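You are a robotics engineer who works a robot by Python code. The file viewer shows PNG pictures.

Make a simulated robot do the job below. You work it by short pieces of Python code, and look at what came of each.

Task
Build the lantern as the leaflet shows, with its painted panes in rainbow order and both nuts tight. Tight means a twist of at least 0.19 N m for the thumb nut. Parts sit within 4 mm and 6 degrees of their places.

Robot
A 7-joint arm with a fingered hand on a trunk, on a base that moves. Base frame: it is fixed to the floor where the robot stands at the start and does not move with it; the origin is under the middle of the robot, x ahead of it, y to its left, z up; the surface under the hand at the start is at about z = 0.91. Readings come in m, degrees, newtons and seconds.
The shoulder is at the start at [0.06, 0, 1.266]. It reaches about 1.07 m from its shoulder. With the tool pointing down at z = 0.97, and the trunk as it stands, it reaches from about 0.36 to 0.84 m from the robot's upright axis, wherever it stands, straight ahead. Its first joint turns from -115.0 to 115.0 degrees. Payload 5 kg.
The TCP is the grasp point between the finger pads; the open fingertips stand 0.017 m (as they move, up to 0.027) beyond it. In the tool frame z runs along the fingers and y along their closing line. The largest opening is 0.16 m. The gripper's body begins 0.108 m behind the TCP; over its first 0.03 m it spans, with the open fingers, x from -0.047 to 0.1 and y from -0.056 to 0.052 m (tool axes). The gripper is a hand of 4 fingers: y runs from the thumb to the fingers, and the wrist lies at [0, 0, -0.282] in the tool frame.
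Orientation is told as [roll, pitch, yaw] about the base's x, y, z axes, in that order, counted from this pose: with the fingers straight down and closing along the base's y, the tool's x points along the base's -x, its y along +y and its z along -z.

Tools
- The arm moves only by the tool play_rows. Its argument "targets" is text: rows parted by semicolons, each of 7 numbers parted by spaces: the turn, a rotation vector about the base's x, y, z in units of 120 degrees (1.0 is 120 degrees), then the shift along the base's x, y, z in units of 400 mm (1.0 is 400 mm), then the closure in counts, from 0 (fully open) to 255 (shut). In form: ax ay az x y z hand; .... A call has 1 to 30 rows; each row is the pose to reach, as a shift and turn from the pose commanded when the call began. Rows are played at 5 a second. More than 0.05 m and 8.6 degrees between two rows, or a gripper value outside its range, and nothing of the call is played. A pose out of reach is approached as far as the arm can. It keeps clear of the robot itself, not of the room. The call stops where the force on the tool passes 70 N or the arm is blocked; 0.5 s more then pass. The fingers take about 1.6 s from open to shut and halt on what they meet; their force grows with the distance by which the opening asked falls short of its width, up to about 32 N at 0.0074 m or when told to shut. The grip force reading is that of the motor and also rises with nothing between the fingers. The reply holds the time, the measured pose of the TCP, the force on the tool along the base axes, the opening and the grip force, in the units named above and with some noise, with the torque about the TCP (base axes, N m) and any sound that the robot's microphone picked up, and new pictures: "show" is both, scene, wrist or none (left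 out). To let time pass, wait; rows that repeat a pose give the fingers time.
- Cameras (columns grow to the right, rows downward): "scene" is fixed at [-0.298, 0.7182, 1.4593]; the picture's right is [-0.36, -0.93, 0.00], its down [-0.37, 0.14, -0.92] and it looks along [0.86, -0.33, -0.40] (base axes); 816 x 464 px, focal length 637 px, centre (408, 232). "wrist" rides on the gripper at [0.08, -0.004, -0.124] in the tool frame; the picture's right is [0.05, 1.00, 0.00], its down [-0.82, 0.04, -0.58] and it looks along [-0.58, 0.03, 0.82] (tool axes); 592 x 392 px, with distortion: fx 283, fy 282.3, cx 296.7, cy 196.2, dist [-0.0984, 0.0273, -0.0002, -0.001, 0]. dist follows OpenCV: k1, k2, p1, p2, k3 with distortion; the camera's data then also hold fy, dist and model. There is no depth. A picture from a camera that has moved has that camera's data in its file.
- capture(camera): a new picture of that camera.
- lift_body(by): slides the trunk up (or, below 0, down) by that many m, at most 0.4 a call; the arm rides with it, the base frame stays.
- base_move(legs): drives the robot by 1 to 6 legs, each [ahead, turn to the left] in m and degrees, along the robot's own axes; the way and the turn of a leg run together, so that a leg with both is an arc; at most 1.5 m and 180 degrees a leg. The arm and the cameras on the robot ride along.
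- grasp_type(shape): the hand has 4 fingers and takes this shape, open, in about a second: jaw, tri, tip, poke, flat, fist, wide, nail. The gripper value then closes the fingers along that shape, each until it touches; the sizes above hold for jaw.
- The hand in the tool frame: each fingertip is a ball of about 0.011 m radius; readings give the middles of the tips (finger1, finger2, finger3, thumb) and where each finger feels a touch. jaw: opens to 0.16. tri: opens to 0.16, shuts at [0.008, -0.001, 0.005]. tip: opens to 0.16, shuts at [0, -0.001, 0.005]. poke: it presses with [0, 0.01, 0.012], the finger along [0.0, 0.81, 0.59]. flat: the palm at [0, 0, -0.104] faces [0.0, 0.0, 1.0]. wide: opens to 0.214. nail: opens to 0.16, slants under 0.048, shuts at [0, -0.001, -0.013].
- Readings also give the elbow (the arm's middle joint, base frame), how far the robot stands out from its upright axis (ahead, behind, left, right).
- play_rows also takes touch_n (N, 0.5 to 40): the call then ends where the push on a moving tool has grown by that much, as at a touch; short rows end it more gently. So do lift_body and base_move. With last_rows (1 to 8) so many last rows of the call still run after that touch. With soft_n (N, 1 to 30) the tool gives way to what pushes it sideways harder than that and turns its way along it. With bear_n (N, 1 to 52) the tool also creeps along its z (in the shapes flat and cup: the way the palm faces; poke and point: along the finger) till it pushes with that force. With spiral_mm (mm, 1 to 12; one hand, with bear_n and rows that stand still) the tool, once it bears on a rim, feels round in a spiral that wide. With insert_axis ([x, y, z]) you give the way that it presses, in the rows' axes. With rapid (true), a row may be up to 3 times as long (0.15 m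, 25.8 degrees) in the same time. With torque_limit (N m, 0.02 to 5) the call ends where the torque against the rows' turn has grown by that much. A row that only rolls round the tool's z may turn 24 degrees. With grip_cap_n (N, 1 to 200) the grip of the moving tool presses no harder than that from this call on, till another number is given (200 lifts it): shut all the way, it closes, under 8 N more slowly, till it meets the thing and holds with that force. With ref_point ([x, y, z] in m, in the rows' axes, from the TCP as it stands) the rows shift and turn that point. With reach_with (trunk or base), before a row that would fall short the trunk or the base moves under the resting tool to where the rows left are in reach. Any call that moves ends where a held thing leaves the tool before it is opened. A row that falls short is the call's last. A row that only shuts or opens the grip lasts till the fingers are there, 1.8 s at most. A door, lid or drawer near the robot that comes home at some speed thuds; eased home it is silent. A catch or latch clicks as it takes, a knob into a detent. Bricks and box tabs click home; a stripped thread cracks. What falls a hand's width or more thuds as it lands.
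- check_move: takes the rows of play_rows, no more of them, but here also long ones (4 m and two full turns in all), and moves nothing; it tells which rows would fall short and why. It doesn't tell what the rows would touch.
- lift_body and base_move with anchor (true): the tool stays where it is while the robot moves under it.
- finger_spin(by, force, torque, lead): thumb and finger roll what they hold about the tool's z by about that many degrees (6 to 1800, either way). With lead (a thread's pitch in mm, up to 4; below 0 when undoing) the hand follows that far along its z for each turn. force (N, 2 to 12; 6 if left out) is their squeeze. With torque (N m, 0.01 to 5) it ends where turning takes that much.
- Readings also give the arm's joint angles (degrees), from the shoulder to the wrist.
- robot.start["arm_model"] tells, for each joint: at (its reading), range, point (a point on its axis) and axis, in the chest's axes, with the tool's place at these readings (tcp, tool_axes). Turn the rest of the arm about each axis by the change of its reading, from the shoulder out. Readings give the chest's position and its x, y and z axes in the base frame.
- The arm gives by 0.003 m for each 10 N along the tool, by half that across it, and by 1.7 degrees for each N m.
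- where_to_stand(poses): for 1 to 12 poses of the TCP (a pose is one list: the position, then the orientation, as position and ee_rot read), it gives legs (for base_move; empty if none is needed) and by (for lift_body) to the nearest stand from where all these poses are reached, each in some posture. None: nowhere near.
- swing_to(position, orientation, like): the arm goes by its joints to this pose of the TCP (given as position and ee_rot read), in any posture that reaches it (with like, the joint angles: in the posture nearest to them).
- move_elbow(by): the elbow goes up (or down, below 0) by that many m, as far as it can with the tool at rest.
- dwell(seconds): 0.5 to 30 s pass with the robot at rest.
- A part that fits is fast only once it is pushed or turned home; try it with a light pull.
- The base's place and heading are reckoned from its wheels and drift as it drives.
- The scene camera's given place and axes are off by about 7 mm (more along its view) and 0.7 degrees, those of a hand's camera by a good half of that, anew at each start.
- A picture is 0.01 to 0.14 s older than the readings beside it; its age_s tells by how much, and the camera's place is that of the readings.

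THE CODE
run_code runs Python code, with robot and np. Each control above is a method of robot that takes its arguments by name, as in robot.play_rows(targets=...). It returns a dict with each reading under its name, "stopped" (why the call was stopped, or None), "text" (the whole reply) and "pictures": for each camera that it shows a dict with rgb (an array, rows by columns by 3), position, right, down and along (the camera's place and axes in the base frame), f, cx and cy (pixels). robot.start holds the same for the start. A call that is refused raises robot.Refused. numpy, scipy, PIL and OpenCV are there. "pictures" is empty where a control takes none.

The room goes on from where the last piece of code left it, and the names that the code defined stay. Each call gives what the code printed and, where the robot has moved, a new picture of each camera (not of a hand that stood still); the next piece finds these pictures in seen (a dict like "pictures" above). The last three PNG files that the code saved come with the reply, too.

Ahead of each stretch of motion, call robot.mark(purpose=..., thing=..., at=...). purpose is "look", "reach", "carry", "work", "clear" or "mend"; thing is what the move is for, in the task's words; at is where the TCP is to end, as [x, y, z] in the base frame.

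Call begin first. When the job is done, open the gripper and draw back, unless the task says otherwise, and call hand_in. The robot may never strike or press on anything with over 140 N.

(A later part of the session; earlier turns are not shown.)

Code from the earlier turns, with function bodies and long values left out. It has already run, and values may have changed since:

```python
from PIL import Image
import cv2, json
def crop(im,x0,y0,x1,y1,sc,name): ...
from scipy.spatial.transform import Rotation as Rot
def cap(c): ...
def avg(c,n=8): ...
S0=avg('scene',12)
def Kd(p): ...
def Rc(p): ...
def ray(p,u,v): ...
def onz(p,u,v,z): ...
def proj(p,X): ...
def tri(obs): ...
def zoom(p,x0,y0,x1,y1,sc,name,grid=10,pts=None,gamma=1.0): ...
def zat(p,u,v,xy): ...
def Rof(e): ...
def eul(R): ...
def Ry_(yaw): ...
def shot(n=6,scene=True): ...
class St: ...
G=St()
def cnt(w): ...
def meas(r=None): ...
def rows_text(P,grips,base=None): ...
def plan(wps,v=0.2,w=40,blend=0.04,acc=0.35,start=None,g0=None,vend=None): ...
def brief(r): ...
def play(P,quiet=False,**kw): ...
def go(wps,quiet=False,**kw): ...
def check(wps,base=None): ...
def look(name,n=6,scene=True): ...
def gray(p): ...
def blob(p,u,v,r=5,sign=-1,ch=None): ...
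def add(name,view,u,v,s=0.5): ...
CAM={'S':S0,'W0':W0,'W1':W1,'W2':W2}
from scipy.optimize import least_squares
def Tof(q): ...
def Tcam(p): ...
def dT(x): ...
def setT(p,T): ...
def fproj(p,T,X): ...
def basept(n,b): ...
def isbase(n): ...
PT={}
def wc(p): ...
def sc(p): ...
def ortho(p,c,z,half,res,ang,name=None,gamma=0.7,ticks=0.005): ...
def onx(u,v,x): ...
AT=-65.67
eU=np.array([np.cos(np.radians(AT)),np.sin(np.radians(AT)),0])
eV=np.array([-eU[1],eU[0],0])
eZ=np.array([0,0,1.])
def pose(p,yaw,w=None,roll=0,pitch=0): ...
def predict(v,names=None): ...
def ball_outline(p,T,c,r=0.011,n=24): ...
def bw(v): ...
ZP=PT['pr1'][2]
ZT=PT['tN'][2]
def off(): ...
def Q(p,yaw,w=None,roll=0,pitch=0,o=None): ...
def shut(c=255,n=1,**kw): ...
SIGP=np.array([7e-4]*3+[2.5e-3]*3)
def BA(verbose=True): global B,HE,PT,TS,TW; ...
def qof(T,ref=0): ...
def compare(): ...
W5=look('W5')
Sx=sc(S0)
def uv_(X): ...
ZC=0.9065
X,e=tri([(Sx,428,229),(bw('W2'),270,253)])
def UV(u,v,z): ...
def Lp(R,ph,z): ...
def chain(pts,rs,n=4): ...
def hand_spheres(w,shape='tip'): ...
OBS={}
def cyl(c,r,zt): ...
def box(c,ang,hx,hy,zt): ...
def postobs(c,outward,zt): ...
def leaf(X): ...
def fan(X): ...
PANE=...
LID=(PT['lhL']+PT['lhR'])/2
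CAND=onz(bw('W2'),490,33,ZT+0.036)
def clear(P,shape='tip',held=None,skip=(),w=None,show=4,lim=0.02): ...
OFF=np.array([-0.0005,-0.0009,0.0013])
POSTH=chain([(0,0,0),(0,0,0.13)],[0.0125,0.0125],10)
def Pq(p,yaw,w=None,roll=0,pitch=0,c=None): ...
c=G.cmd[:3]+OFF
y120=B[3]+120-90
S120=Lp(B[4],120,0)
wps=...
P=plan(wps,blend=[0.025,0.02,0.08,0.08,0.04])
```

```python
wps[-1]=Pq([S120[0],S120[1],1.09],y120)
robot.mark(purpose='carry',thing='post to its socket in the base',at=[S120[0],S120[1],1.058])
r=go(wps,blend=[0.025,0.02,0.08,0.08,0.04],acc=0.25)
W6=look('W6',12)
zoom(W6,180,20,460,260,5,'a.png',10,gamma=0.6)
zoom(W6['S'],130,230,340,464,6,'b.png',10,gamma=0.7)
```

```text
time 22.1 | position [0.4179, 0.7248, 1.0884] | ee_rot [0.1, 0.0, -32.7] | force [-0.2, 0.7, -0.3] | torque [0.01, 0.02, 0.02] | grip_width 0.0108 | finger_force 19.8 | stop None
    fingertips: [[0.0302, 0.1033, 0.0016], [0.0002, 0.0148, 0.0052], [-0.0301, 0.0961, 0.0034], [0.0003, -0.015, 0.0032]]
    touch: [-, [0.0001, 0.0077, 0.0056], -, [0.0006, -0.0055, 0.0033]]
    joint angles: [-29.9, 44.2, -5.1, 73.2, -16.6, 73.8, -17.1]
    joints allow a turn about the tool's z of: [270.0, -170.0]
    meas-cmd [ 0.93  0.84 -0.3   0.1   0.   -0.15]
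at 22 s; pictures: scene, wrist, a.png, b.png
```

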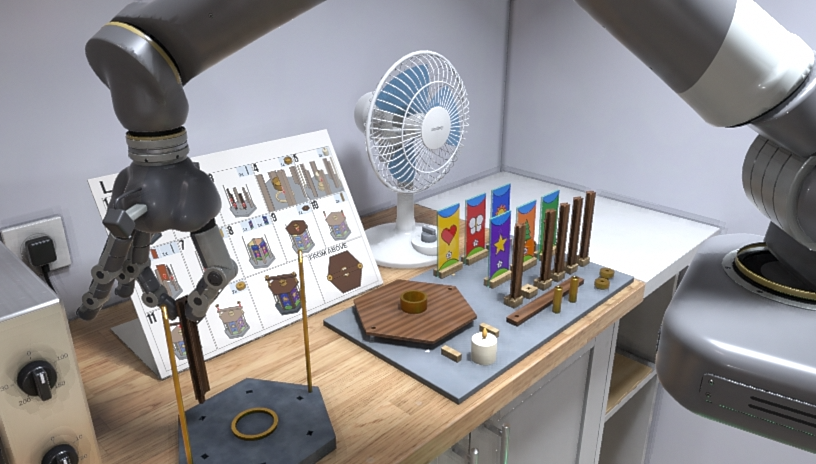

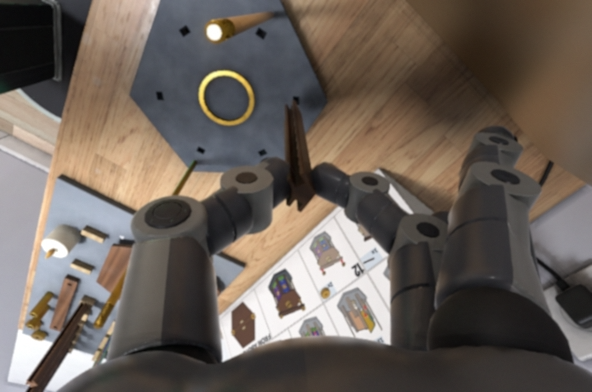

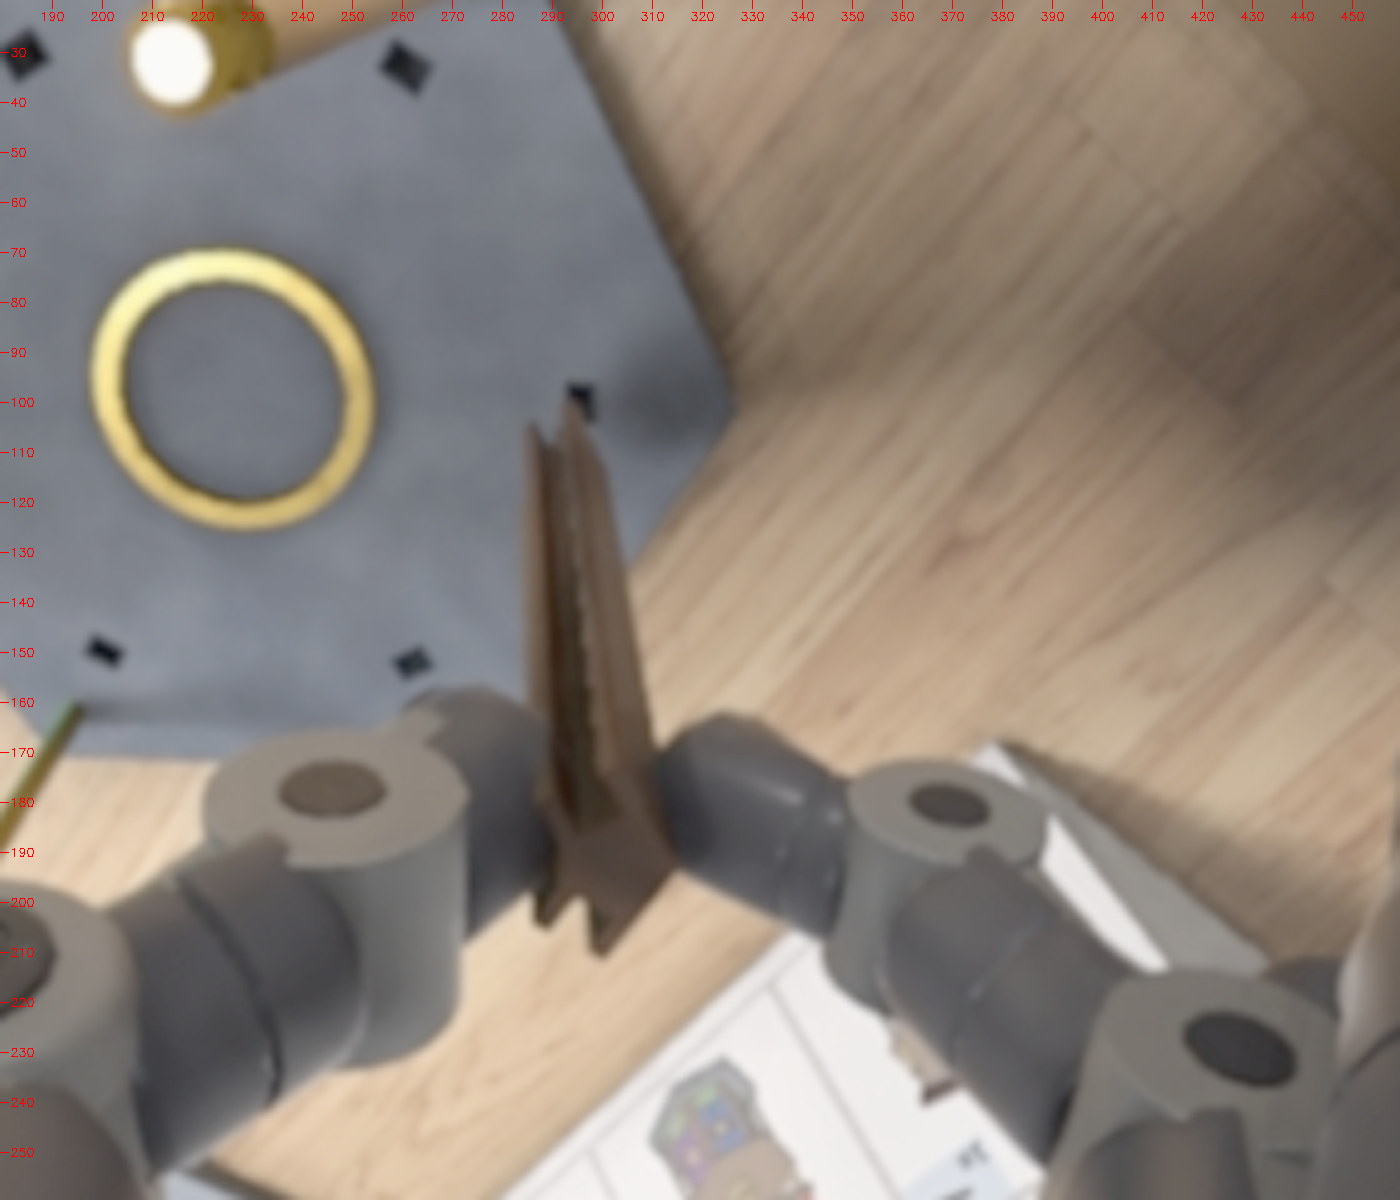

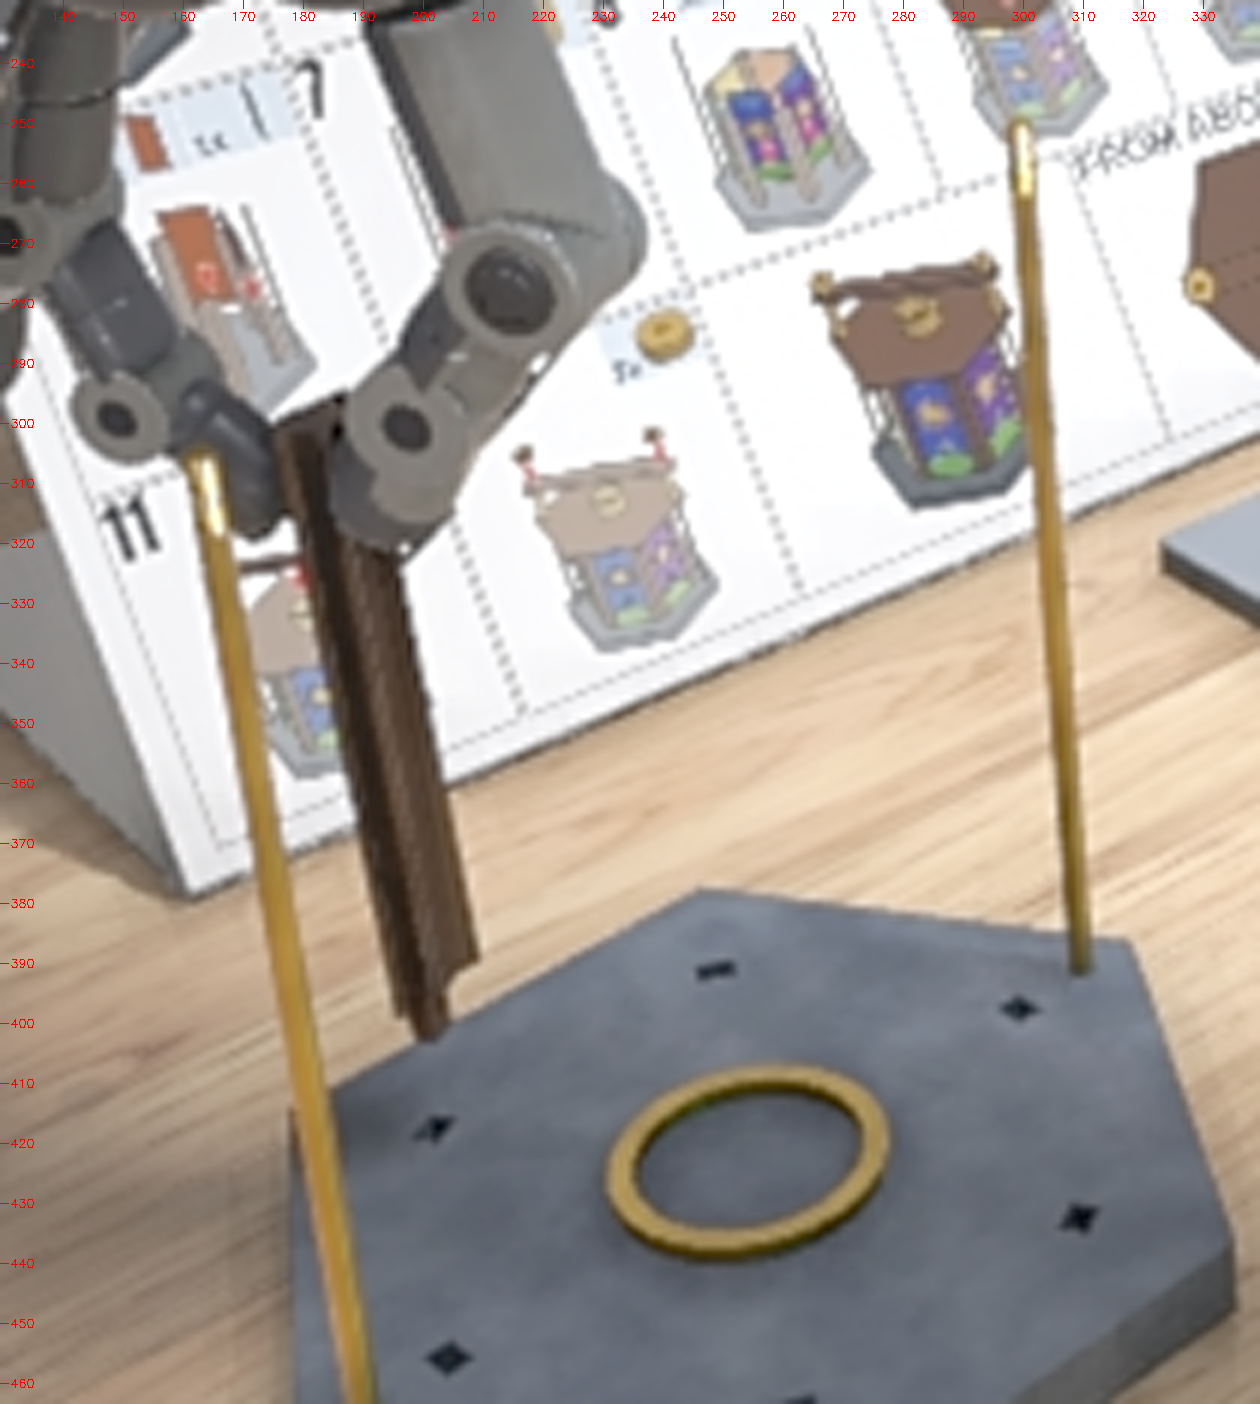

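```python
from scipy.ndimage import map_coordinates
def prism(poly,z0,z1): return (np.array(poly,float)*1e-3,z0*1e-3,z1*1e-3)
def mir(poly): return [(-x,y) for x,y in poly][::-1]
ow=[(0,6.5),(12.7,-0.85),(11.55,-2.85),(-1.15,4.5)];iw=[(4,-4.3),(8.9,-7.2),(7.75,-9.2),(2.85,-6.35)]
def post_model(Lb=136,Lt=12):
    return [prism(a,0,Lb) for a in ([(0,6.5),(6.4,2.8),(3,-6.4),(-3,-6.4),(-6.4,2.8)],ow,mir(ow),iw,mir(iw))]+[prism([(3.6,2.6),(3.6,-2.6),(-3.6,-2.6),(-3.6,2.6)],-Lt,0)]
def xf(T,X): return X@T[:3,:3].T+T[:3,3]
def sil(model,T,p,step=1.5):
    """silhouette samples: object points, pixel, outward normal"""
    Tc=Tcam(p);hs=[];segs=[]
    for poly,z0,z1 in model:
        n=len(poly);V=np.r_[np.c_[poly,np.full(n,z0)],np.c_[poly,np.full(n,z1)]]
        uv=fproj(p,Tc,xf(T,V));h=cv2.convexHull(uv.astype(np.float32),returnPoints=False)[:,0]
        dense=[]
        for a,b in zip(h,np.roll(h,-1)):
            segs.append((V[a],V[b],np.linalg.norm(uv[a]-uv[b])));dense.append(V[a]+(V[b]-V[a])*np.linspace(0,1,8,endpoint=False)[:,None])
        hs.append(fproj(p,Tc,xf(T,np.vstack(dense))).astype(np.float32))
    def inside(q): return any(cv2.pointPolygonTest(h,(float(q[0]),float(q[1])),False)>0 for h in hs)
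    out=[]
    for a,b,L_ in segs:
        m=max(1,int(L_/step));X=a+(b-a)*((np.arange(m)+.5)/m)[:,None]
        uv=fproj(p,Tc,xf(T,X));d=fproj(p,Tc,xf(T,X+(b-a)*1e-3))-uv;d/=np.linalg.norm(d,axis=1)[:,None]+1e-12;nn=np.c_[d[:,1],-d[:,0]]
        for x,q,n_ in zip(X,uv,nn):
            i1,i2=inside(q+0.25*n_),inside(q-0.25*n_)
            if i1!=i2:
                n_=n_ if i2 else -n_
                if not inside(q+2*n_): out.append(np.r_[x,q,n_])
    return np.array(out)
def occluded(p,X,occ,pad=0.002):
    o=np.array(p['position']);d=X-o;L_=np.linalg.norm(d,axis=1);d=d/L_[:,None]
    c=occ[:,:3]-o;t=d@c.T;dist=np.sqrt(np.maximum((c**2).sum(1)[None]-t**2,0))
    return ((dist<occ[:,3]+pad)&(t>0.03)&(t<L_[:,None]+0.012)).any(1)
def hand_occ(q,w,shape='tip'):
    S=hand_spheres(w,shape);l=np.array(sum([list(S[k]) for k in S if k not in('cam',)],[]));return np.c_[xf(Tof(q),l[:,:3]),l[:,3]]
def rod_occ(): return np.array([np.r_[Lp(B[6],ph,z),0.0035] for ph in(0,180) for z in np.arange(B[2],B[7],0.003)])
def edge_search(p,uv,nn,rng=3.5,sign=None):
    s=np.arange(-rng-1,rng+1.01,0.25);P_=uv[:,None]+s[None,:,None]*nn[:,None]
    im=p.setdefault('f32',p['rgb'].astype(np.float32))
    pr=np.stack([map_coordinates(im[...,c],[P_[...,1],P_[...,0]],order=1,mode='nearest') for c in range(3)],-1)
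    d=pr[:,6:]-pr[:,:-6];sm=s[3:-3]
    g=np.linalg.norm(d,axis=2) if sign is None else np.maximum(d@np.array(sign,float),0)
    i=(g*np.exp(-(sm/(1.3*rng))**2)).argmax(1);out=[];st=[]
    for k,j in enumerate(i):
        a,b=max(0,j-4),min(len(sm),j+5);w=np.clip(g[k,a:b]-0.6*g[k,j],0,None)+1e-9;out.append((w*sm[a:b]).sum()/w.sum());st.append(g[k,j] if 0<j<len(sm)-1 else 0)
    return np.array(out),np.array(st)
def fit_model(model,T0,views,prior,occs=None,rngs=(4,3,2,2),sign=None,minst=12,keep=None,pivot=np.zeros(3)):
    """T=T0*delta about pivot (object frame); prior = sigmas (m, deg)"""
    sg=np.array(prior,float)*[1,1,1,np.pi/180,np.pi/180,np.pi/180];x=np.zeros(6)
    Pv=np.eye(4);Pv[:3,3]=pivot;Pi=np.linalg.inv(Pv)
    Tx=lambda x:T0@Pv@dT(x)@Pi
    for rng in rngs:
        data=[]
        for i,p in enumerate(views):
            s_=sil(model,Tx(x),p);H_,W_=p['rgb'].shape[:2]
            ok=(s_[:,3]>4)&(s_[:,3]<W_-5)&(s_[:,4]>4)&(s_[:,4]<H_-5)
            if occs is not None: ok&=~occluded(p,xf(Tx(x),s_[:,:3]),occs[i] if isinstance(occs,list) else occs)
            if keep is not None: ok&=keep(i,s_)
            s_=s_[ok]
            if len(s_)==0: continue
            o,st=edge_search(p,s_[:,3:5],s_[:,5:7],rng,sign);k=st>minst
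            data.append((p,Tcam(p),s_[k,:3],s_[k,3:5]+o[k,None]*s_[k,5:7],s_[k,5:7],np.minimum(st[k]/40,1)))
        def res(x): return np.concatenate([x/sg]+[((fproj(p,Tc,xf(Tx(x),X))-e)*n_).sum(1)*w/0.6 for p,Tc,X,e,n_,w in data])
        s=least_squares(res,x,loss='cauchy',f_scale=1.2,x_scale=sg);x=s.x
    sd=np.sqrt(np.diag(np.linalg.inv(s.jac.T@s.jac)))
    info=[(len(d[2]),float(np.median(np.abs(((fproj(d[0],d[1],xf(Tx(x),d[2]))-d[3])*d[4]).sum(1))).round(2))) for d in data if len(d[2])]
    print('fit n,med',info,'sd',(sd*[1e3,1e3,1e3,57.3,57.3,57.3]).round(2))
    return Tx(x)
def overlay(model,T,p,sc_=6,pad=14,gamma=0.65,extra=None,box_=None):
    s_=sil(model,T,p,2.5);uv=s_[:,3:5];x0,y0=np.floor(uv.min(0)-pad);x1,y1=np.ceil(uv.max(0)+pad)
    if box_ is not None: x0,y0,x1,y1=box_
    x0=max(0,int(x0));y0=max(0,int(y0))
    a=zoom(p,x0,y0,x1,y1,sc_,None,10,gamma=gamma,pts=extra)
    for u,v in uv: cv2.circle(a,(int((u-x0+.5)*sc_),int((v-y0+.5)*sc_)),1,(0,255,255),-1)
    return a
def hcat(ims,name):
    H_=max(a.shape[0] for a in ims);Image.fromarray(np.hstack([np.pad(a,((0,H_-a.shape[0]),(0,4),(0,0))) for a in ims])).save(name)
def regview(p,pts,sig=None,verbose=True):
    """refine the wrist camera pose on dark marks; pts: name -> (xyz, radius px)"""
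    T0=Tof(p['tcp']);sig=SIGP if sig is None else sig;x=np.zeros(6)
    for it in range(2):
        obs=[]
        for n,(X,r_) in pts.items():
            uv=fproj(p,T0@dT(x)@HE,X)[0];obs.append((n,X,np.array(blob(p,*uv,r_))))
        XX=np.array([o[1] for o in obs]);UU=np.array([o[2] for o in obs])
        s=least_squares(lambda x:np.r_[x/sig,((fproj(p,T0@dT(x)@HE,XX)-UU)/0.2).ravel()],x,loss='soft_l1',x_scale=sig);x=s.x
    if verbose: print('reg',(x[:3]*1e3).round(2),np.degrees(x[3:]).round(2),{o[0]:tuple((fproj(p,T0@dT(x)@HE,o[1])[0]-o[2]).round(1).tolist()) for o in obs})
    p['true']=qof(T0@dT(x),p['tcp'][5]);p['obs']={o[0]:o[2] for o in obs}
    return setT(p,T0@dT(x)@HE)
def socks(phs,r_=7): return {'s%d'%a:(Lp(B[4],a,B[2]),r_) for a in phs}
w6=regview(W6,socks([0,60,180,240,300]))
CAM['W6']=W6
for n,uv in W6['obs'].items(): add(n,'W6',*uv,0.2)
add('rt180','W6',213.8,31.8,1.0)
BA();compare()
w6=regview(W6,socks([0,60,180,240,300]))
def Tpost(top,outward):
    T=np.eye(4);T[:3,:3]=Rot.from_euler('z',outward-90,degrees=True).as_matrix();T[:3,3]=np.array(top)-[0,0,0.136];return T
PM=post_model()
q=W6['true'];T0=Tpost(xf(Tof(q),np.array([0,0.001,-0.0028])),q[5]+90)
occ=np.vstack([hand_occ(q,0.013),rod_occ()]);s6=sc(W6['S'])
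Tp=fit_model(PM,T0,[w6,s6],[.001,.001,.001,2,2,4],occ,sign=(0.3,0.6,0.75),pivot=np.array([0,0,0.128]))
hcat([overlay(PM,Tp,w6,7),overlay(PM,Tp,s6,7)],'a.png')
def postrep(Tp,ph):
    Rl=Rot.from_euler('z',B[3]+ph-90,degrees=True).as_matrix();S_=Lp(B[4],ph,B[2])
    print('tip rel socket (t,r,z)',((xf(Tp,np.array([0,0,-0.012]))-S_)@Rl*1e3).round(2),'top',((xf(Tp,np.array([0,0,0.136]))-S_)@Rl*1e3).round(2),'rot',np.degrees(Rot.from_matrix(Rl.T@Tp[:3,:3]).as_rotvec()).round(2))
postrep(Tp,120)
```

```text
reg [-0.31  0.21 -0.45] [-0.   -0.03 -0.06] {'s0': (0.0, 0.0), 's60': (0.1, 0.0), 's180': (0.0, 0.1), 's240': (-0.1, -0.1), 's300': (0.0, 0.0)}
cost 39.1 433
he [ 0.0842 -0.0063 -0.13  ] [0.41 0.16 0.06] sd [0.7 0.6 0.4] [0.09 0.1  0.1 ]
base [  0.3782   0.6634   0.924  -62.5532   0.0711   0.1038   0.089    1.132 ] [0.0008 0.0008 0.0008 0.1043 0.0002 0.0004 0.0003 0.0009]
W1 read [ 0.14 -0.09 -0.14  0.03 -0.05 -0.07] cam [ 0.44 -0.03  0.25  0.01 -0.01 -0.06] cmd 
W2 read [-0.12  0.14  0.34 -0.01 -0.05  0.06] cam [-0.62  1.16 -0.23  0.07 -0.09  0.08] cmd [-1.72  0.64 -1.76 -0.01 -0.15 -0.04]
W3 read [ 0.62 -0.04  0.16  0.06  0.01  0.04] cam [-1.39  0.43 -0.24 -0.05 -0.09 -0.08] cmd [ 0.45  1.02 -0.64 -0.14  0.11 -0.23]
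W4 read [-0.55 -0.08 -0.24 -0.12  0.04  0.02] cam [-0.66  1.08 -0.23  0.09 -0.05 -0.05] cmd [ 0.42  0.76 -1.74  0.08 -0.16 -0.02]
W6 read [-0.06  0.06 -0.38 -0.1   0.02 -0.05] cam [ 0.57  0.04 -0.21  0.11 -0.08 -0.14] cmd [-0.99 -0.78 -0.08 -0.2   0.02  0.1 ]
reg [-0.14  0.24 -0.25] [-0.01 -0.01 -0.03] {'s0': (-0.0, 0.0), 's60': (0.1, -0.0), 's180': (0.0, 0.1), 's240': (-0.1, -0.1), 's300': (0.0, 0.0)}
fit n,med [(242, 0.18), (139, 0.18)] sd [0.33 0.1  0.51 0.08 0.19 0.46]
tip rel socket (t,r,z) [ 2.63 -1.76 22.36] top [  0.39   4.07 170.23] rot [-2.26 -0.86  0.45]
at 22 s; pictures: a.png
```

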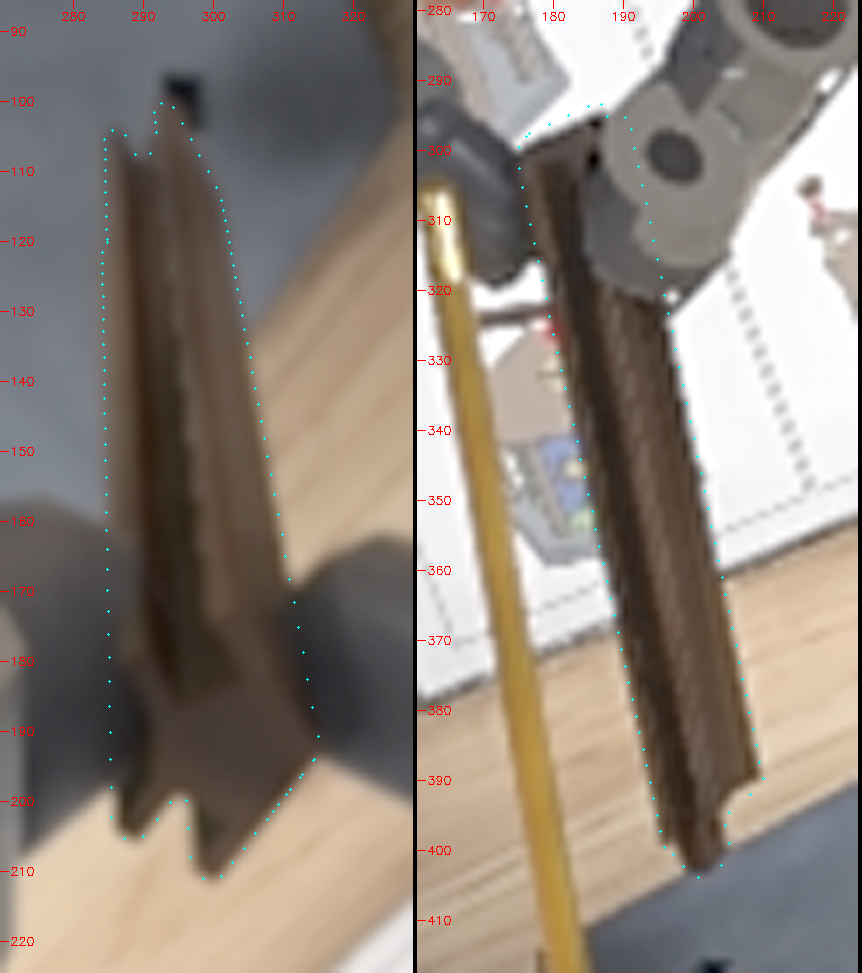

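```python
for Lb,Lt in[(133,14),(134,14),(135,13),(136,12),(134,12)]:
    M_=post_model(Lb,Lt);T1=T0.copy();T1[2,3]+=(136-Lb)*1e-3
    T_=fit_model(M_,T1,[w6,s6],[.002,.002,.002,2,2,4],occ,sign=(0.3,0.6,0.75),pivot=np.array([0,0,0.128]))
    Rl=Rot.from_euler('z',B[3]+120-90,degrees=True).as_matrix();S_=Lp(B[4],120,B[2])
    e=[]
    for p in(w6,s6):
        s_=sil(M_,T_,p,1);s_=s_[~occluded(p,xf(T_,s_[:,:3]),occ,0)];o,st=edge_search(p,s_[:,3:5],s_[:,5:7],2.5,(0.3,0.6,0.75))
        for nm,k in(('top',s_[:,2]>Lb*1e-3-1e-6),('sh',abs(s_[:,2])<1e-6),('tip',s_[:,2]<-Lt*1e-3+1e-6),('side',(s_[:,2]>0.01)&(s_[:,2]<0.12))):
            k=k&(st>12);e.append((nm,int(k.sum()),round(float(np.median(o[k])),2) if k.any() else None))
    print(Lb,Lt,((xf(T_,np.array([0,0,-Lt*1e-3]))-S_)@Rl*1e3).round(2),((xf(T_,np.array([0,0,Lb*1e-3]))-S_)@Rl*1e3).round(2),e)
print(q,PT['pr2'],PT['tN'])
```

```text
fit n,med [(237, 0.17), (137, 0.15)] sd [0.26 0.08 0.34 0.06 0.15 0.44]
133 14 [ 2.22 -1.87 22.24] [  1.17   4.23 169.11] [('top', 49, 0.13), ('sh', 30, -0.15), ('tip', 4, 0.19), ('side', 242, -0.16), ('top', 23, -0.5), ('sh', 9, -0.26), ('tip', 7, -0.82), ('side', 147, -0.05)]
fit n,med [(237, 0.17), (140, 0.15)] sd [0.31 0.09 0.45 0.07 0.17 0.46]
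134 14 [ 2.38 -1.83 21.8 ] [  0.78   4.14 169.67] [('top', 49, 0.14), ('sh', 30, -0.16), ('tip', 4, 0.21), ('side', 243, -0.17), ('top', 25, -0.85), ('sh', 9, -0.46), ('tip', 7, -1.05), ('side', 146, -0.05)]
fit n,med [(238, 0.18), (138, 0.16)] sd [0.33 0.1  0.49 0.07 0.18 0.47]
135 13 [ 2.59 -1.75 22.42] [  0.36   4.05 170.29] [('top', 51, 0.1), ('sh', 29, -0.17), ('tip', 3, 0.34), ('side', 244, -0.18), ('top', 26, -1.22), ('sh', 9, -0.67), ('tip', 7, -0.58), ('side', 146, -0.06)]
fit n,med [(242, 0.18), (140, 0.18)] sd [0.34 0.1  0.51 0.08 0.19 0.47]
136 12 [ 2.64 -1.75 22.41] [  0.36   4.06 170.28] [('top', 51, 0.1), ('sh', 28, -0.22), ('tip', 3, 0.36), ('side', 244, -0.17), ('top', 26, -1.22), ('sh', 9, -1.32), ('tip', 7, -0.58), ('side', 146, -0.05)]
fit n,med [(238, 0.18), (137, 0.15)] sd [0.27 0.09 0.36 0.06 0.15 0.45]
134 12 [ 2.3  -1.8  23.39] [  1.05   4.21 169.26] [('top', 49, 0.14), ('sh', 29, -0.19), ('tip', 3, 0.33), ('side', 243, -0.16), ('top', 22, -0.6), ('sh', 9, -0.72), ('tip', 7, -0.11), ('side', 147, -0.05)]
[ 4.18147365e-01  7.24929753e-01  1.08864851e+00  1.11874370e-01
 -5.44449391e-03 -3.26690590e+01] [0.56339919 0.16855306 1.06236724] [0.3441169  0.40085573 0.91395334]
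at 22 s; pictures: none, as the robot has not moved
```

```python
LB,LT=0.133,0.013
PM=post_model(133,13)
def Tpost(top,outward):
    T=np.eye(4);T[:3,:3]=Rot.from_euler('z',outward-90,degrees=True).as_matrix();T[:3,3]=np.array(top)-[0,0,LB];return T
def postrep(Tp,ph):
    Rl=Rot.from_euler('z',B[3]+ph-90,degrees=True).as_matrix();S_=Lp(B[4],ph,B[2])
    print('tip rel socket (t,r,z)',((xf(Tp,np.array([0,0,-LT]))-S_)@Rl*1e3).round(2),'top',((xf(Tp,np.array([0,0,LB]))-S_)@Rl*1e3).round(2),'rot',np.degrees(Rot.from_matrix(Rl.T@Tp[:3,:3]).as_rotvec()).round(2))
PSIGN=(0.3,0.6,0.75)
def see_post(name,ph,Tin,marks,w=0.013,prior=[.002,.002,.002,2,2,4],extra_occ=None,save='a.png',use_scene=True):
    """Tin: the post in the tool frame (guess); returns the fitted one"""
    p=look(name,10);wv=regview(p,socks(marks));q=p['true'];sv=sc(p['S'])
    occ=np.vstack([hand_occ(q,w),rod_occ()]+([] if extra_occ is None else [extra_occ]))
    Tp=fit_model(PM,Tof(q)@Tin,[wv,sv] if use_scene else [wv],prior,occ,sign=PSIGN,pivot=np.array([0,0,LB-0.008]))
    postrep(Tp,ph);hcat([overlay(PM,Tp,wv,5),overlay(PM,Tp,sv,5)],save)
    G.true=q;G.o=q-G.cmd
    return np.linalg.inv(Tof(q))@Tp
def cmd_for(Tdes,Tin):
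    return qof(Tdes@np.linalg.inv(Tin),G.cmd[5])-G.o
def Tseat(ph,dz=0): return Tpost(Lp(B[4],ph,B[2]+LB+dz),B[3]+ph)
Tin=np.linalg.inv(Tof(q))@Tp
Tin=see_post('W6',120,Tin,[0,60,180,240,300])
c1=cmd_for(Tseat(120,LT+0.003),Tin);print(c1)
r=go([c1],v=0.05,w=15)
Tin2=see_post('W7',120,Tin,[0,60,180,240,300]);print((np.linalg.inv(Tin)@Tin2).round(4))
```

```text
reg [-0.14  0.24 -0.26] [-0.01 -0.01 -0.03] {'s0': (-0.0, 0.0), 's60': (0.1, 0.0), 's180': (0.0, 0.1), 's240': (-0.1, -0.1), 's300': (0.0, -0.0)}
fit n,med [(237, 0.17), (135, 0.15)] sd [0.24 0.09 0.31 0.06 0.14 0.44]
tip rel socket (t,r,z) [ 2.19 -1.83 23.17] top [  1.22   4.24 169.04] rot [-2.38 -0.38  0.07]
[  0.41372809   0.72121179   1.06858762   2.38092417   0.38721601
 -32.60962332]
time 23.1 | position [0.4141, 0.7211, 1.0691] | ee_rot [2.6, 0.5, -32.7] | force [0.3, 0.2, -0.3] | torque [0.02, -0.01, 0.0] | grip_width 0.0108 | finger_force 20.1 | stop None
    fingertips: [[0.0302, 0.1033, 0.0016], [0.0002, 0.0148, 0.0052], [-0.0301, 0.0961, 0.0034], [0.0003, -0.015, 0.0032]]
    touch: [-, [0.0, 0.0087, 0.0054], -, [-0.0007, -0.0067, 0.0044]]
    joint angles: [-29.7, 43.1, -4.6, 78.4, -13.9, 65.8, -14.5]
    joints allow a turn about the tool's z of: [260.0, -180.0]
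    meas-cmd [ 0.37 -0.11  0.51  0.22  0.11 -0.09]
reg [-0.16  0.59 -0.3 ] [-0.1  -0.08 -0.08] {'s0': (-0.1, -0.0), 's60': (0.2, 1.2), 's180': (-0.2, -0.1), 's240': (0.1, 0.0), 's300': (0.0, -0.0)}
fit n,med [(210, 0.15), (138, 0.17)] sd [0.28 0.09 0.36 0.07 0.17 0.45]
tip rel socket (t,r,z) [-0.6  -0.5   3.39] top [  0.38  -0.68 149.39] rot [0.07 0.39 0.29]
[[ 1.0e+00 -3.3e-03  6.1e-03 -5.0e-04]
 [ 3.3e-03  1.0e+00  2.3e-03 -2.0e-04]
 [-6.2e-03 -2.3e-03  1.0e+00 -5.0e-04]
 [ 0.0e+00  0.0e+00  0.0e+00  1.0e+00]]
at 23 s; pictures: scene, wrist, a.png
```

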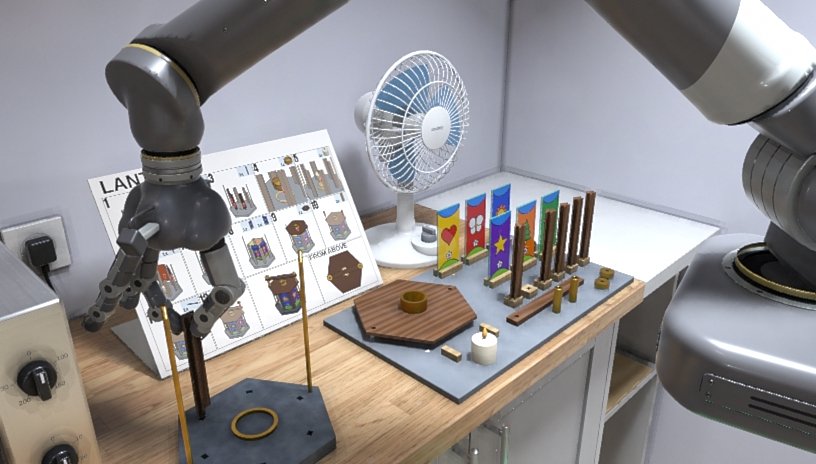

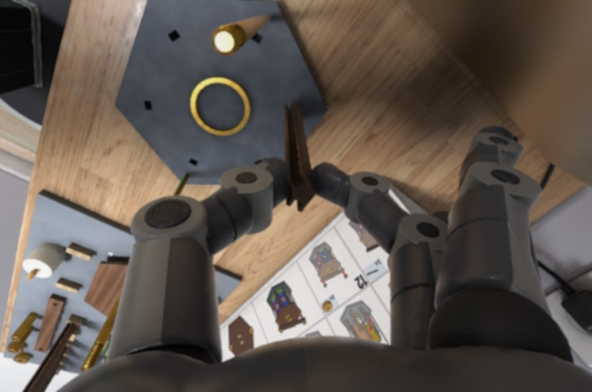

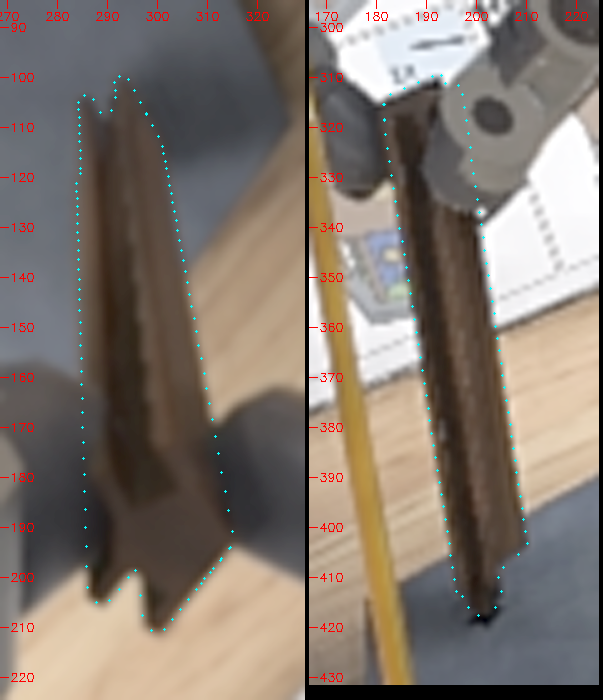

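```python
def slide(c_from,c_to,step,grip=None):
    c_from=np.array(c_from[:6]);c_to=np.array(c_to[:6]);n=max(1,int(np.ceil(np.linalg.norm((c_to-c_from)[:3])/step)))
    return [list(c_from+(c_to-c_from)*(i+1)/n)+[G.grip if grip is None else grip] for i in range(n)]
def tip_fix(Tin,ph,frac=1.0):
    Tp=Tof(G.true)@Tin;tip=xf(Tp,np.array([0,0,-LT]));d=Lp(B[4],ph,B[2])-tip
    return np.r_[d[:2]*frac,0,0,0,0],-d[2]
Tin=Tin2
d,h=tip_fix(Tin,120,0.85);a=G.cmd+d-[0,0,0.001,0,0,0];b=a-[0,0,h-0.001+LT+0.002,0,0,0]
z_start=G.true[2];print('seat z',z_start-h-LT)
r=play([list(a)+[255]]+slide(a,b,0.0015),touch_n=4)
Tin3=see_post('W8',120,Tin,[0,180,240,300])
```

```text
seat z 1.0530356747161225
time 26.1 | position [0.4162, 0.7203, 1.0529] | ee_rot [2.8, 0.6, -32.7] | force [0.5, 0.0, 2.6] | torque [0.01, -0.02, 0.01] | grip_width 0.0109 | finger_force 20.1 | stop None
    fingertips: [[0.0302, 0.1033, 0.0016], [0.0002, 0.0148, 0.0052], [-0.0301, 0.0961, 0.0034], [0.0003, -0.015, 0.0032]]
    touch: [-, [0.0004, 0.0083, 0.004], -, [-0.0004, -0.0063, 0.0041]]
    joint angles: [-29.6, 44.2, -4.4, 79.1, -13.2, 63.4, -13.8]
    joints allow a turn about the tool's z of: [260.0, -180.0]
    meas-cmd [ 1.81 -0.99  2.7   0.42  0.21 -0.09]
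reg [ 1.55 -0.26  0.42] [-0.01 -0.   -0.14] {'s0': (-0.1, 0.1), 's180': (-0.4, -0.3), 's240': (0.2, 0.0), 's300': (0.1, 0.0)}
fit n,med [(182, 0.14), (130, 0.21)] sd [0.28 0.09 0.35 0.08 0.18 0.46]
tip rel socket (t,r,z) [ -0.04   0.45 -13.55] top [  0.88  -1.2  132.43] rot [0.65 0.36 0.44]
at 26 s; pictures: scene, wrist, a.png
```

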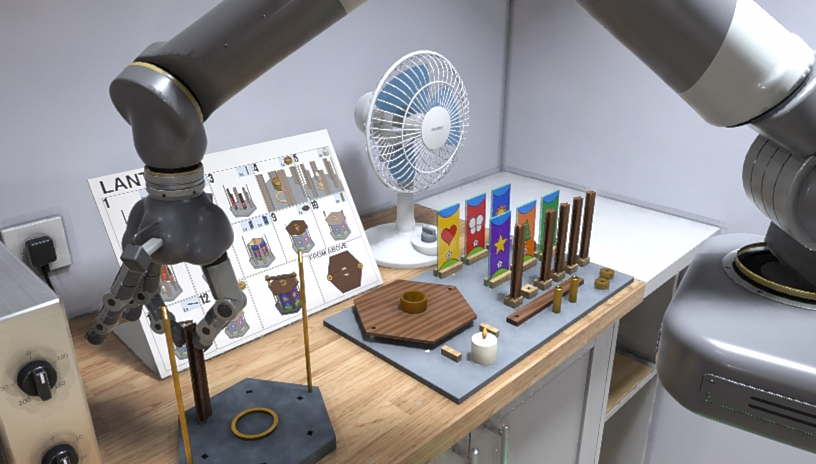

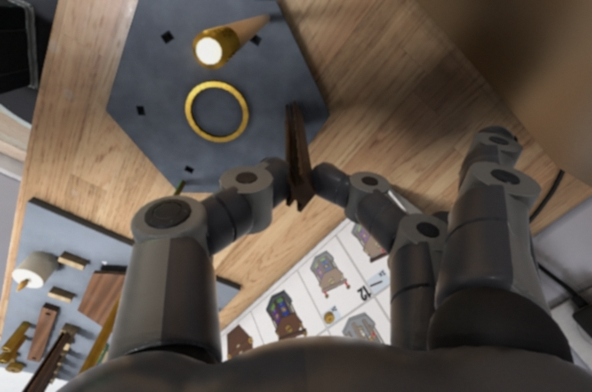

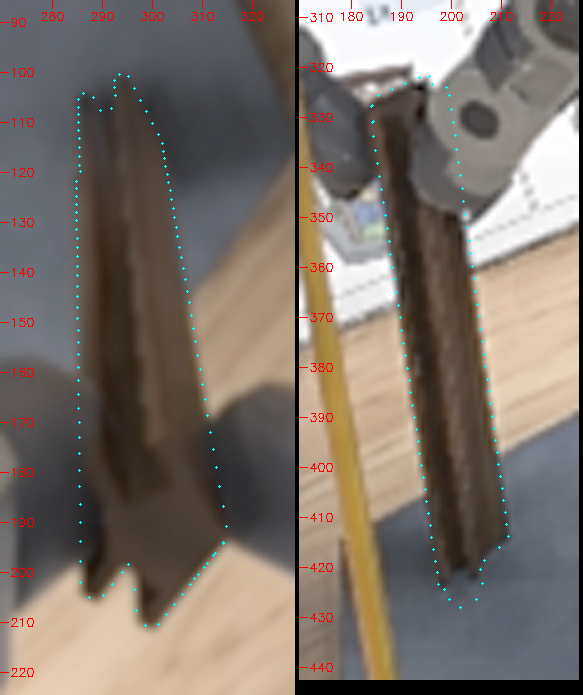

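```python
robot.mark(purpose='work',thing='press the post home',at=list(G.true[:3]))
a=G.cmd.copy();r=play(slide(a,a-[0,0,0.002,0,0,0],0.001))
```

```text
time 26.9 | position [0.4138, 0.7225, 1.0524] | ee_rot [2.8, 0.5, -32.7] | force [1.0, -0.3, 5.9] | torque [-0.01, -0.05, -0.04] | grip_width 0.0112 | finger_force 20.5 | stop None
    fingertips: [[0.0302, 0.1033, 0.0016], [0.0002, 0.0148, 0.0052], [-0.0301, 0.0961, 0.0034], [0.0003, -0.015, 0.0032]]
    touch: [-, [-0.0001, 0.0083, 0.0044], -, [0.0, -0.0064, 0.0037]]
    joint angles: [-29.7, 44.4, -4.4, 78.8, -13.2, 63.5, -13.7]
    joints allow a turn about the tool's z of: [260.0, -180.0]
    meas-cmd [-0.59  1.21  4.2   0.42  0.11 -0.09]
at 27 s; pictures: scene, wrist
```

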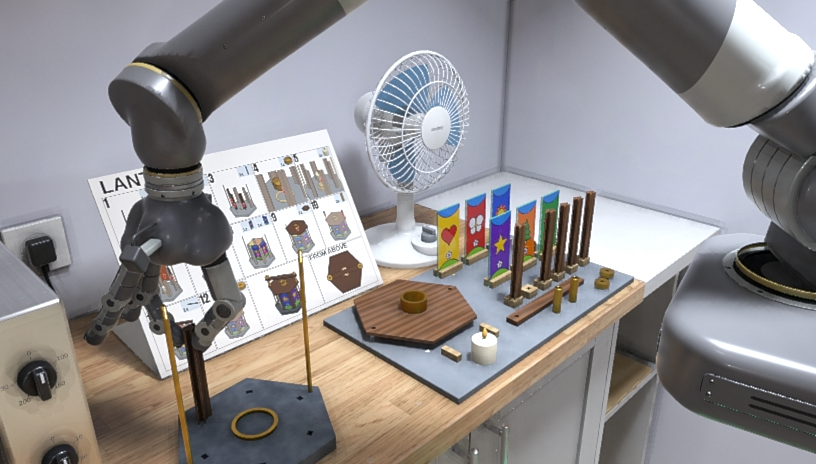

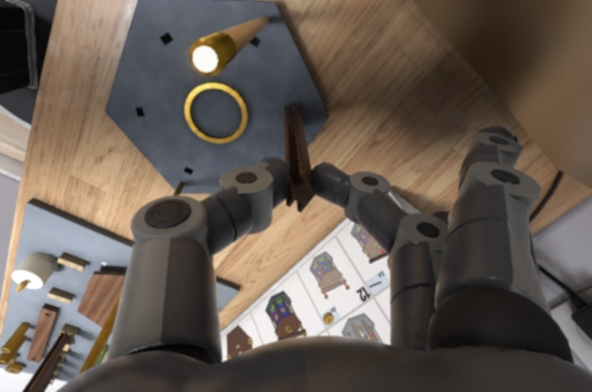

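```python
print('top of post in tool frame',xf(Tin,np.array([0,0,LB])).round(4),'tip',xf(Tin,np.array([0,0,-LT])).round(4))
TinR=Tin.copy()
OBS['p120']=postobs(Lp(B[4],120,0),B[3]+120,B[2]+LB)
OFF=np.array([-0.0003,-0.0006,0.0013])
def tp(i): return PT['pr%d'%i]-0.0065*eV
def release(w,up=0.003):
    a=G.cmd+[0,0,up,0,0,0]
    return [list(a)+[cnt(w)]]
g=tp(4)-0.0022*eV;g[2]=1.0585
c=G.cmd.copy()
robot.mark(purpose='clear',thing='post',at=[c[0],c[1],1.17])
a=c+[0,0,0.003,0,0,0]
wps=[list(a[:2])+[1.175,0,0,a[5],cnt(0.034)],Pq(UV(0.30,0.65,1.18),AT+20),Pq([g[0],g[1],1.14],AT),Pq(g,AT,0.030)]
P=plan(wps,blend=[0.04,0.08,0.05],start=a,g0=cnt(0.034));clear(P,show=6)
r=play([list(a)+[255],list(a)+[cnt(0.034)]],quiet=True);print(r['grip_width'],r['time'])
robot.mark(purpose='reach',thing='post',at=list(g))
r=play(P)
W9=look('W9');pr=predict
pts=fproj(W9,Tof(W9['tcp'])@HE,np.array([PT['pr%d'%i] for i in(3,4,5)]))
zoom(W9,220,90,380,260,4,'a.png',10,gamma=0.6,pts=pts)
```

```text
top of post in tool frame [-0.0009  0.0021 -0.0038] tip [-0.001  -0.0046  0.142 ]
clear(24 rows): ['f2-tp4 6.8@23', 'f2-p120 7.6@0', 'thumb-tp4 9.2@23', 'thumb-p120 12.4@0']
0.0331 28.6
time 33.9 | position [0.5897, 0.0846, 1.0581] | ee_rot [-0.1, 0.4, -65.7] | force [1.0, 0.1, 0.4] | torque [-0.03, 0.01, 0.0] | grip_width 0.0296 | finger_force 0.1 | stop None
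    fingertips: [[0.0292, 0.1243, -0.0142], [0.0, 0.0249, 0.0062], [-0.0302, 0.123, -0.0136], [0.0003, -0.0283, 0.0036]]
    joint angles: [18.1, 25.2, -28.1, 115.7, 4.0, 50.5, -57.9]
    joints allow a turn about the tool's z of: [330.0, -160.0]
    meas-cmd [-1.92 -0.82  0.9  -0.1   0.4  -0.03]
at 34 s; pictures: scene, wrist, a.png
```

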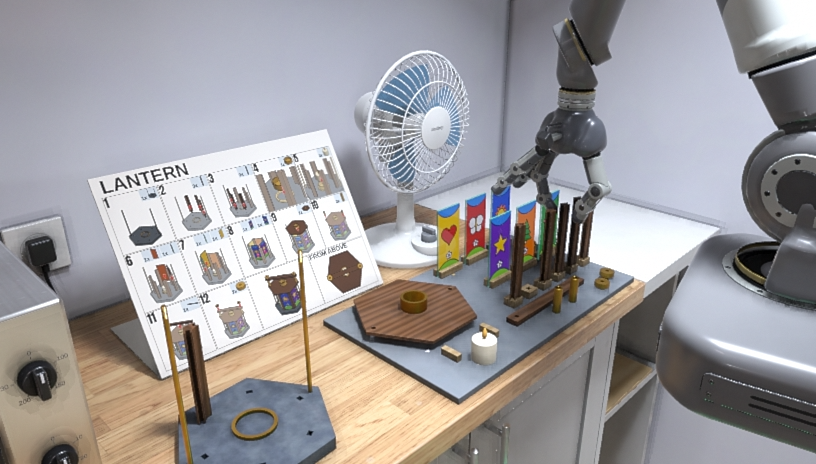

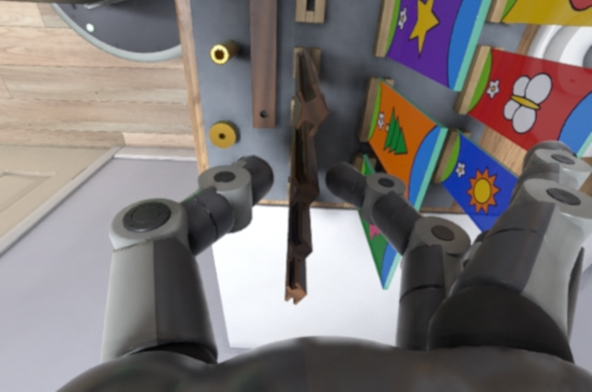

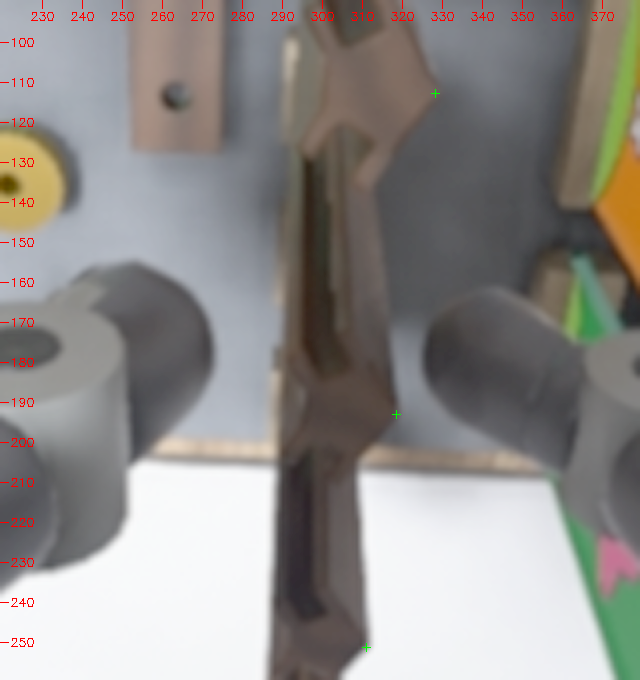

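```python
r=shut(255,grip_cap_n=20,quiet=True);print(r['grip_width'],r['finger_force'],r.get('touch'))
del OBS['tp4']
TinG=np.eye(4);TinG[:3,:3]=TinR[:3,:3];TinG[:3,3]=TinR[:3,3]+[0,0,-0.0008]
G.o=np.r_[0.0006,0.0002,0.0006,0.15,0.1,-0.1]
c=G.cmd[:3]+OFF
e=cmd_for(Tseat(60,LT+0.006),TinG)
wps=[Pq(c+[0,0,0.17],AT),Pq(UV(0.28,0.685,1.20),AT-20),list(e[:2])+[1.17]+list(e[3:]),list(e)]
P=plan(wps,blend=[0.02,0.08,0.05],acc=0.25);clear(P,held=POSTH,w=0.013,show=6)
```

```text
0.0105 20.1 [None, [0.0013, 0.0069, 0.0068], None, [0.0006, -0.0066, 0.0031]]
clear(26 rows): ['held-counter 6.3@0', 'held-tp3 18.6@6', 'held-tp5 19.0@0']
at 36 s; pictures: scene, wrist
```

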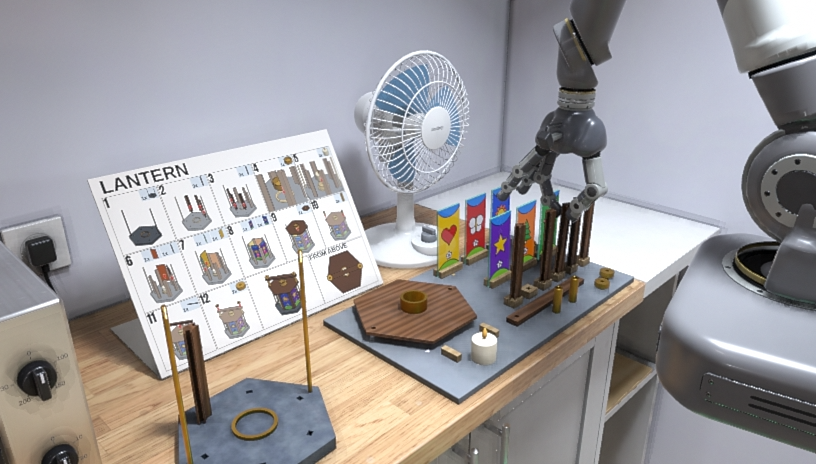

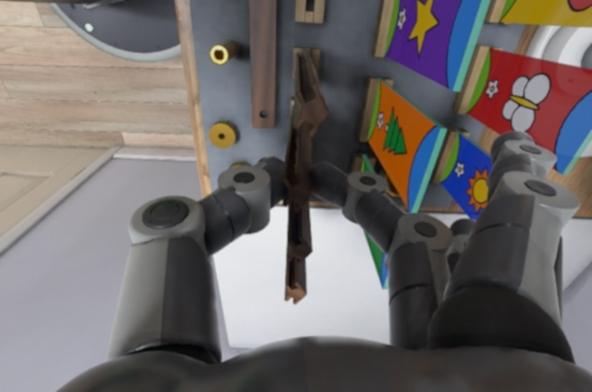

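```python
robot.mark(purpose='carry',thing='post to its socket in the base',at=list(Lp(B[4],60,1.053)))
r=play(P)
def vis_marks(p,ph_held,placed,w=0.013):
    T=Tof(meas())@HE;pv=setT(p,T);out=[]
    occ=[hand_occ(meas(),w),rod_occ()]+[np.array([np.r_[Lp(B[4],a,z),0.0125] for z in np.arange(B[2],B[2]+LB+0.02,0.005)]) for a in placed]
    occ=np.vstack(occ)
    for a in range(0,360,60):
        if a in placed or a==ph_held: continue
        X=Lp(B[4],a,B[2]);uv=fproj(p,T,X)[0]
        if 10<uv[0]<582 and 10<uv[1]<330 and not occluded(pv,X[None],occ,0.004)[0]: out.append(a)
    return out
PLACED=[120]
mk=vis_marks(W9,60,PLACED+[60]);print(mk)
Tin=see_post('Wa',60,TinG,mk)
```

```text
time 41.1 | position [0.4471, 0.6593, 1.0727] | ee_rot [2.4, 0.0, -92.5] | force [-0.2, -0.6, 0.0] | torque [-0.01, 0.01, 0.01] | grip_width 0.0104 | finger_force 20.4 | stop None
    fingertips: [[0.0298, 0.0959, 0.0042], [0.0002, 0.0144, 0.0058], [-0.0302, 0.0952, 0.0037], [-0.0003, -0.0154, 0.0027]]
    touch: [-, [0.0006, 0.007, 0.0065], -, [0.0011, -0.0064, 0.0042]]
    joint angles: [-31.9, 39.2, -13.4, 85.9, -9.6, 64.1, 38.5]
    joints allow a turn about the tool's z of: [210.0, -240.0]
    meas-cmd [ 0.33 -1.81  2.06 -0.08  0.07  0.32]
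[180, 240, 300]
reg [0.9  0.88 0.21] [-0.09  0.05  0.07] {'s180': (0.0, -0.1), 's240': (0.0, 0.0), 's300': (-0.0, 0.0)}
fit n,med [(215, 0.13), (112, 0.25)] sd [0.18 0.07 0.25 0.06 0.11 0.45]
tip rel socket (t,r,z) [0.87 4.37 8.83] top [  0.16  -0.94 154.74] rot [ 2.08 -0.31  1.85]
at 41 s; pictures: scene, wrist, a.png
```

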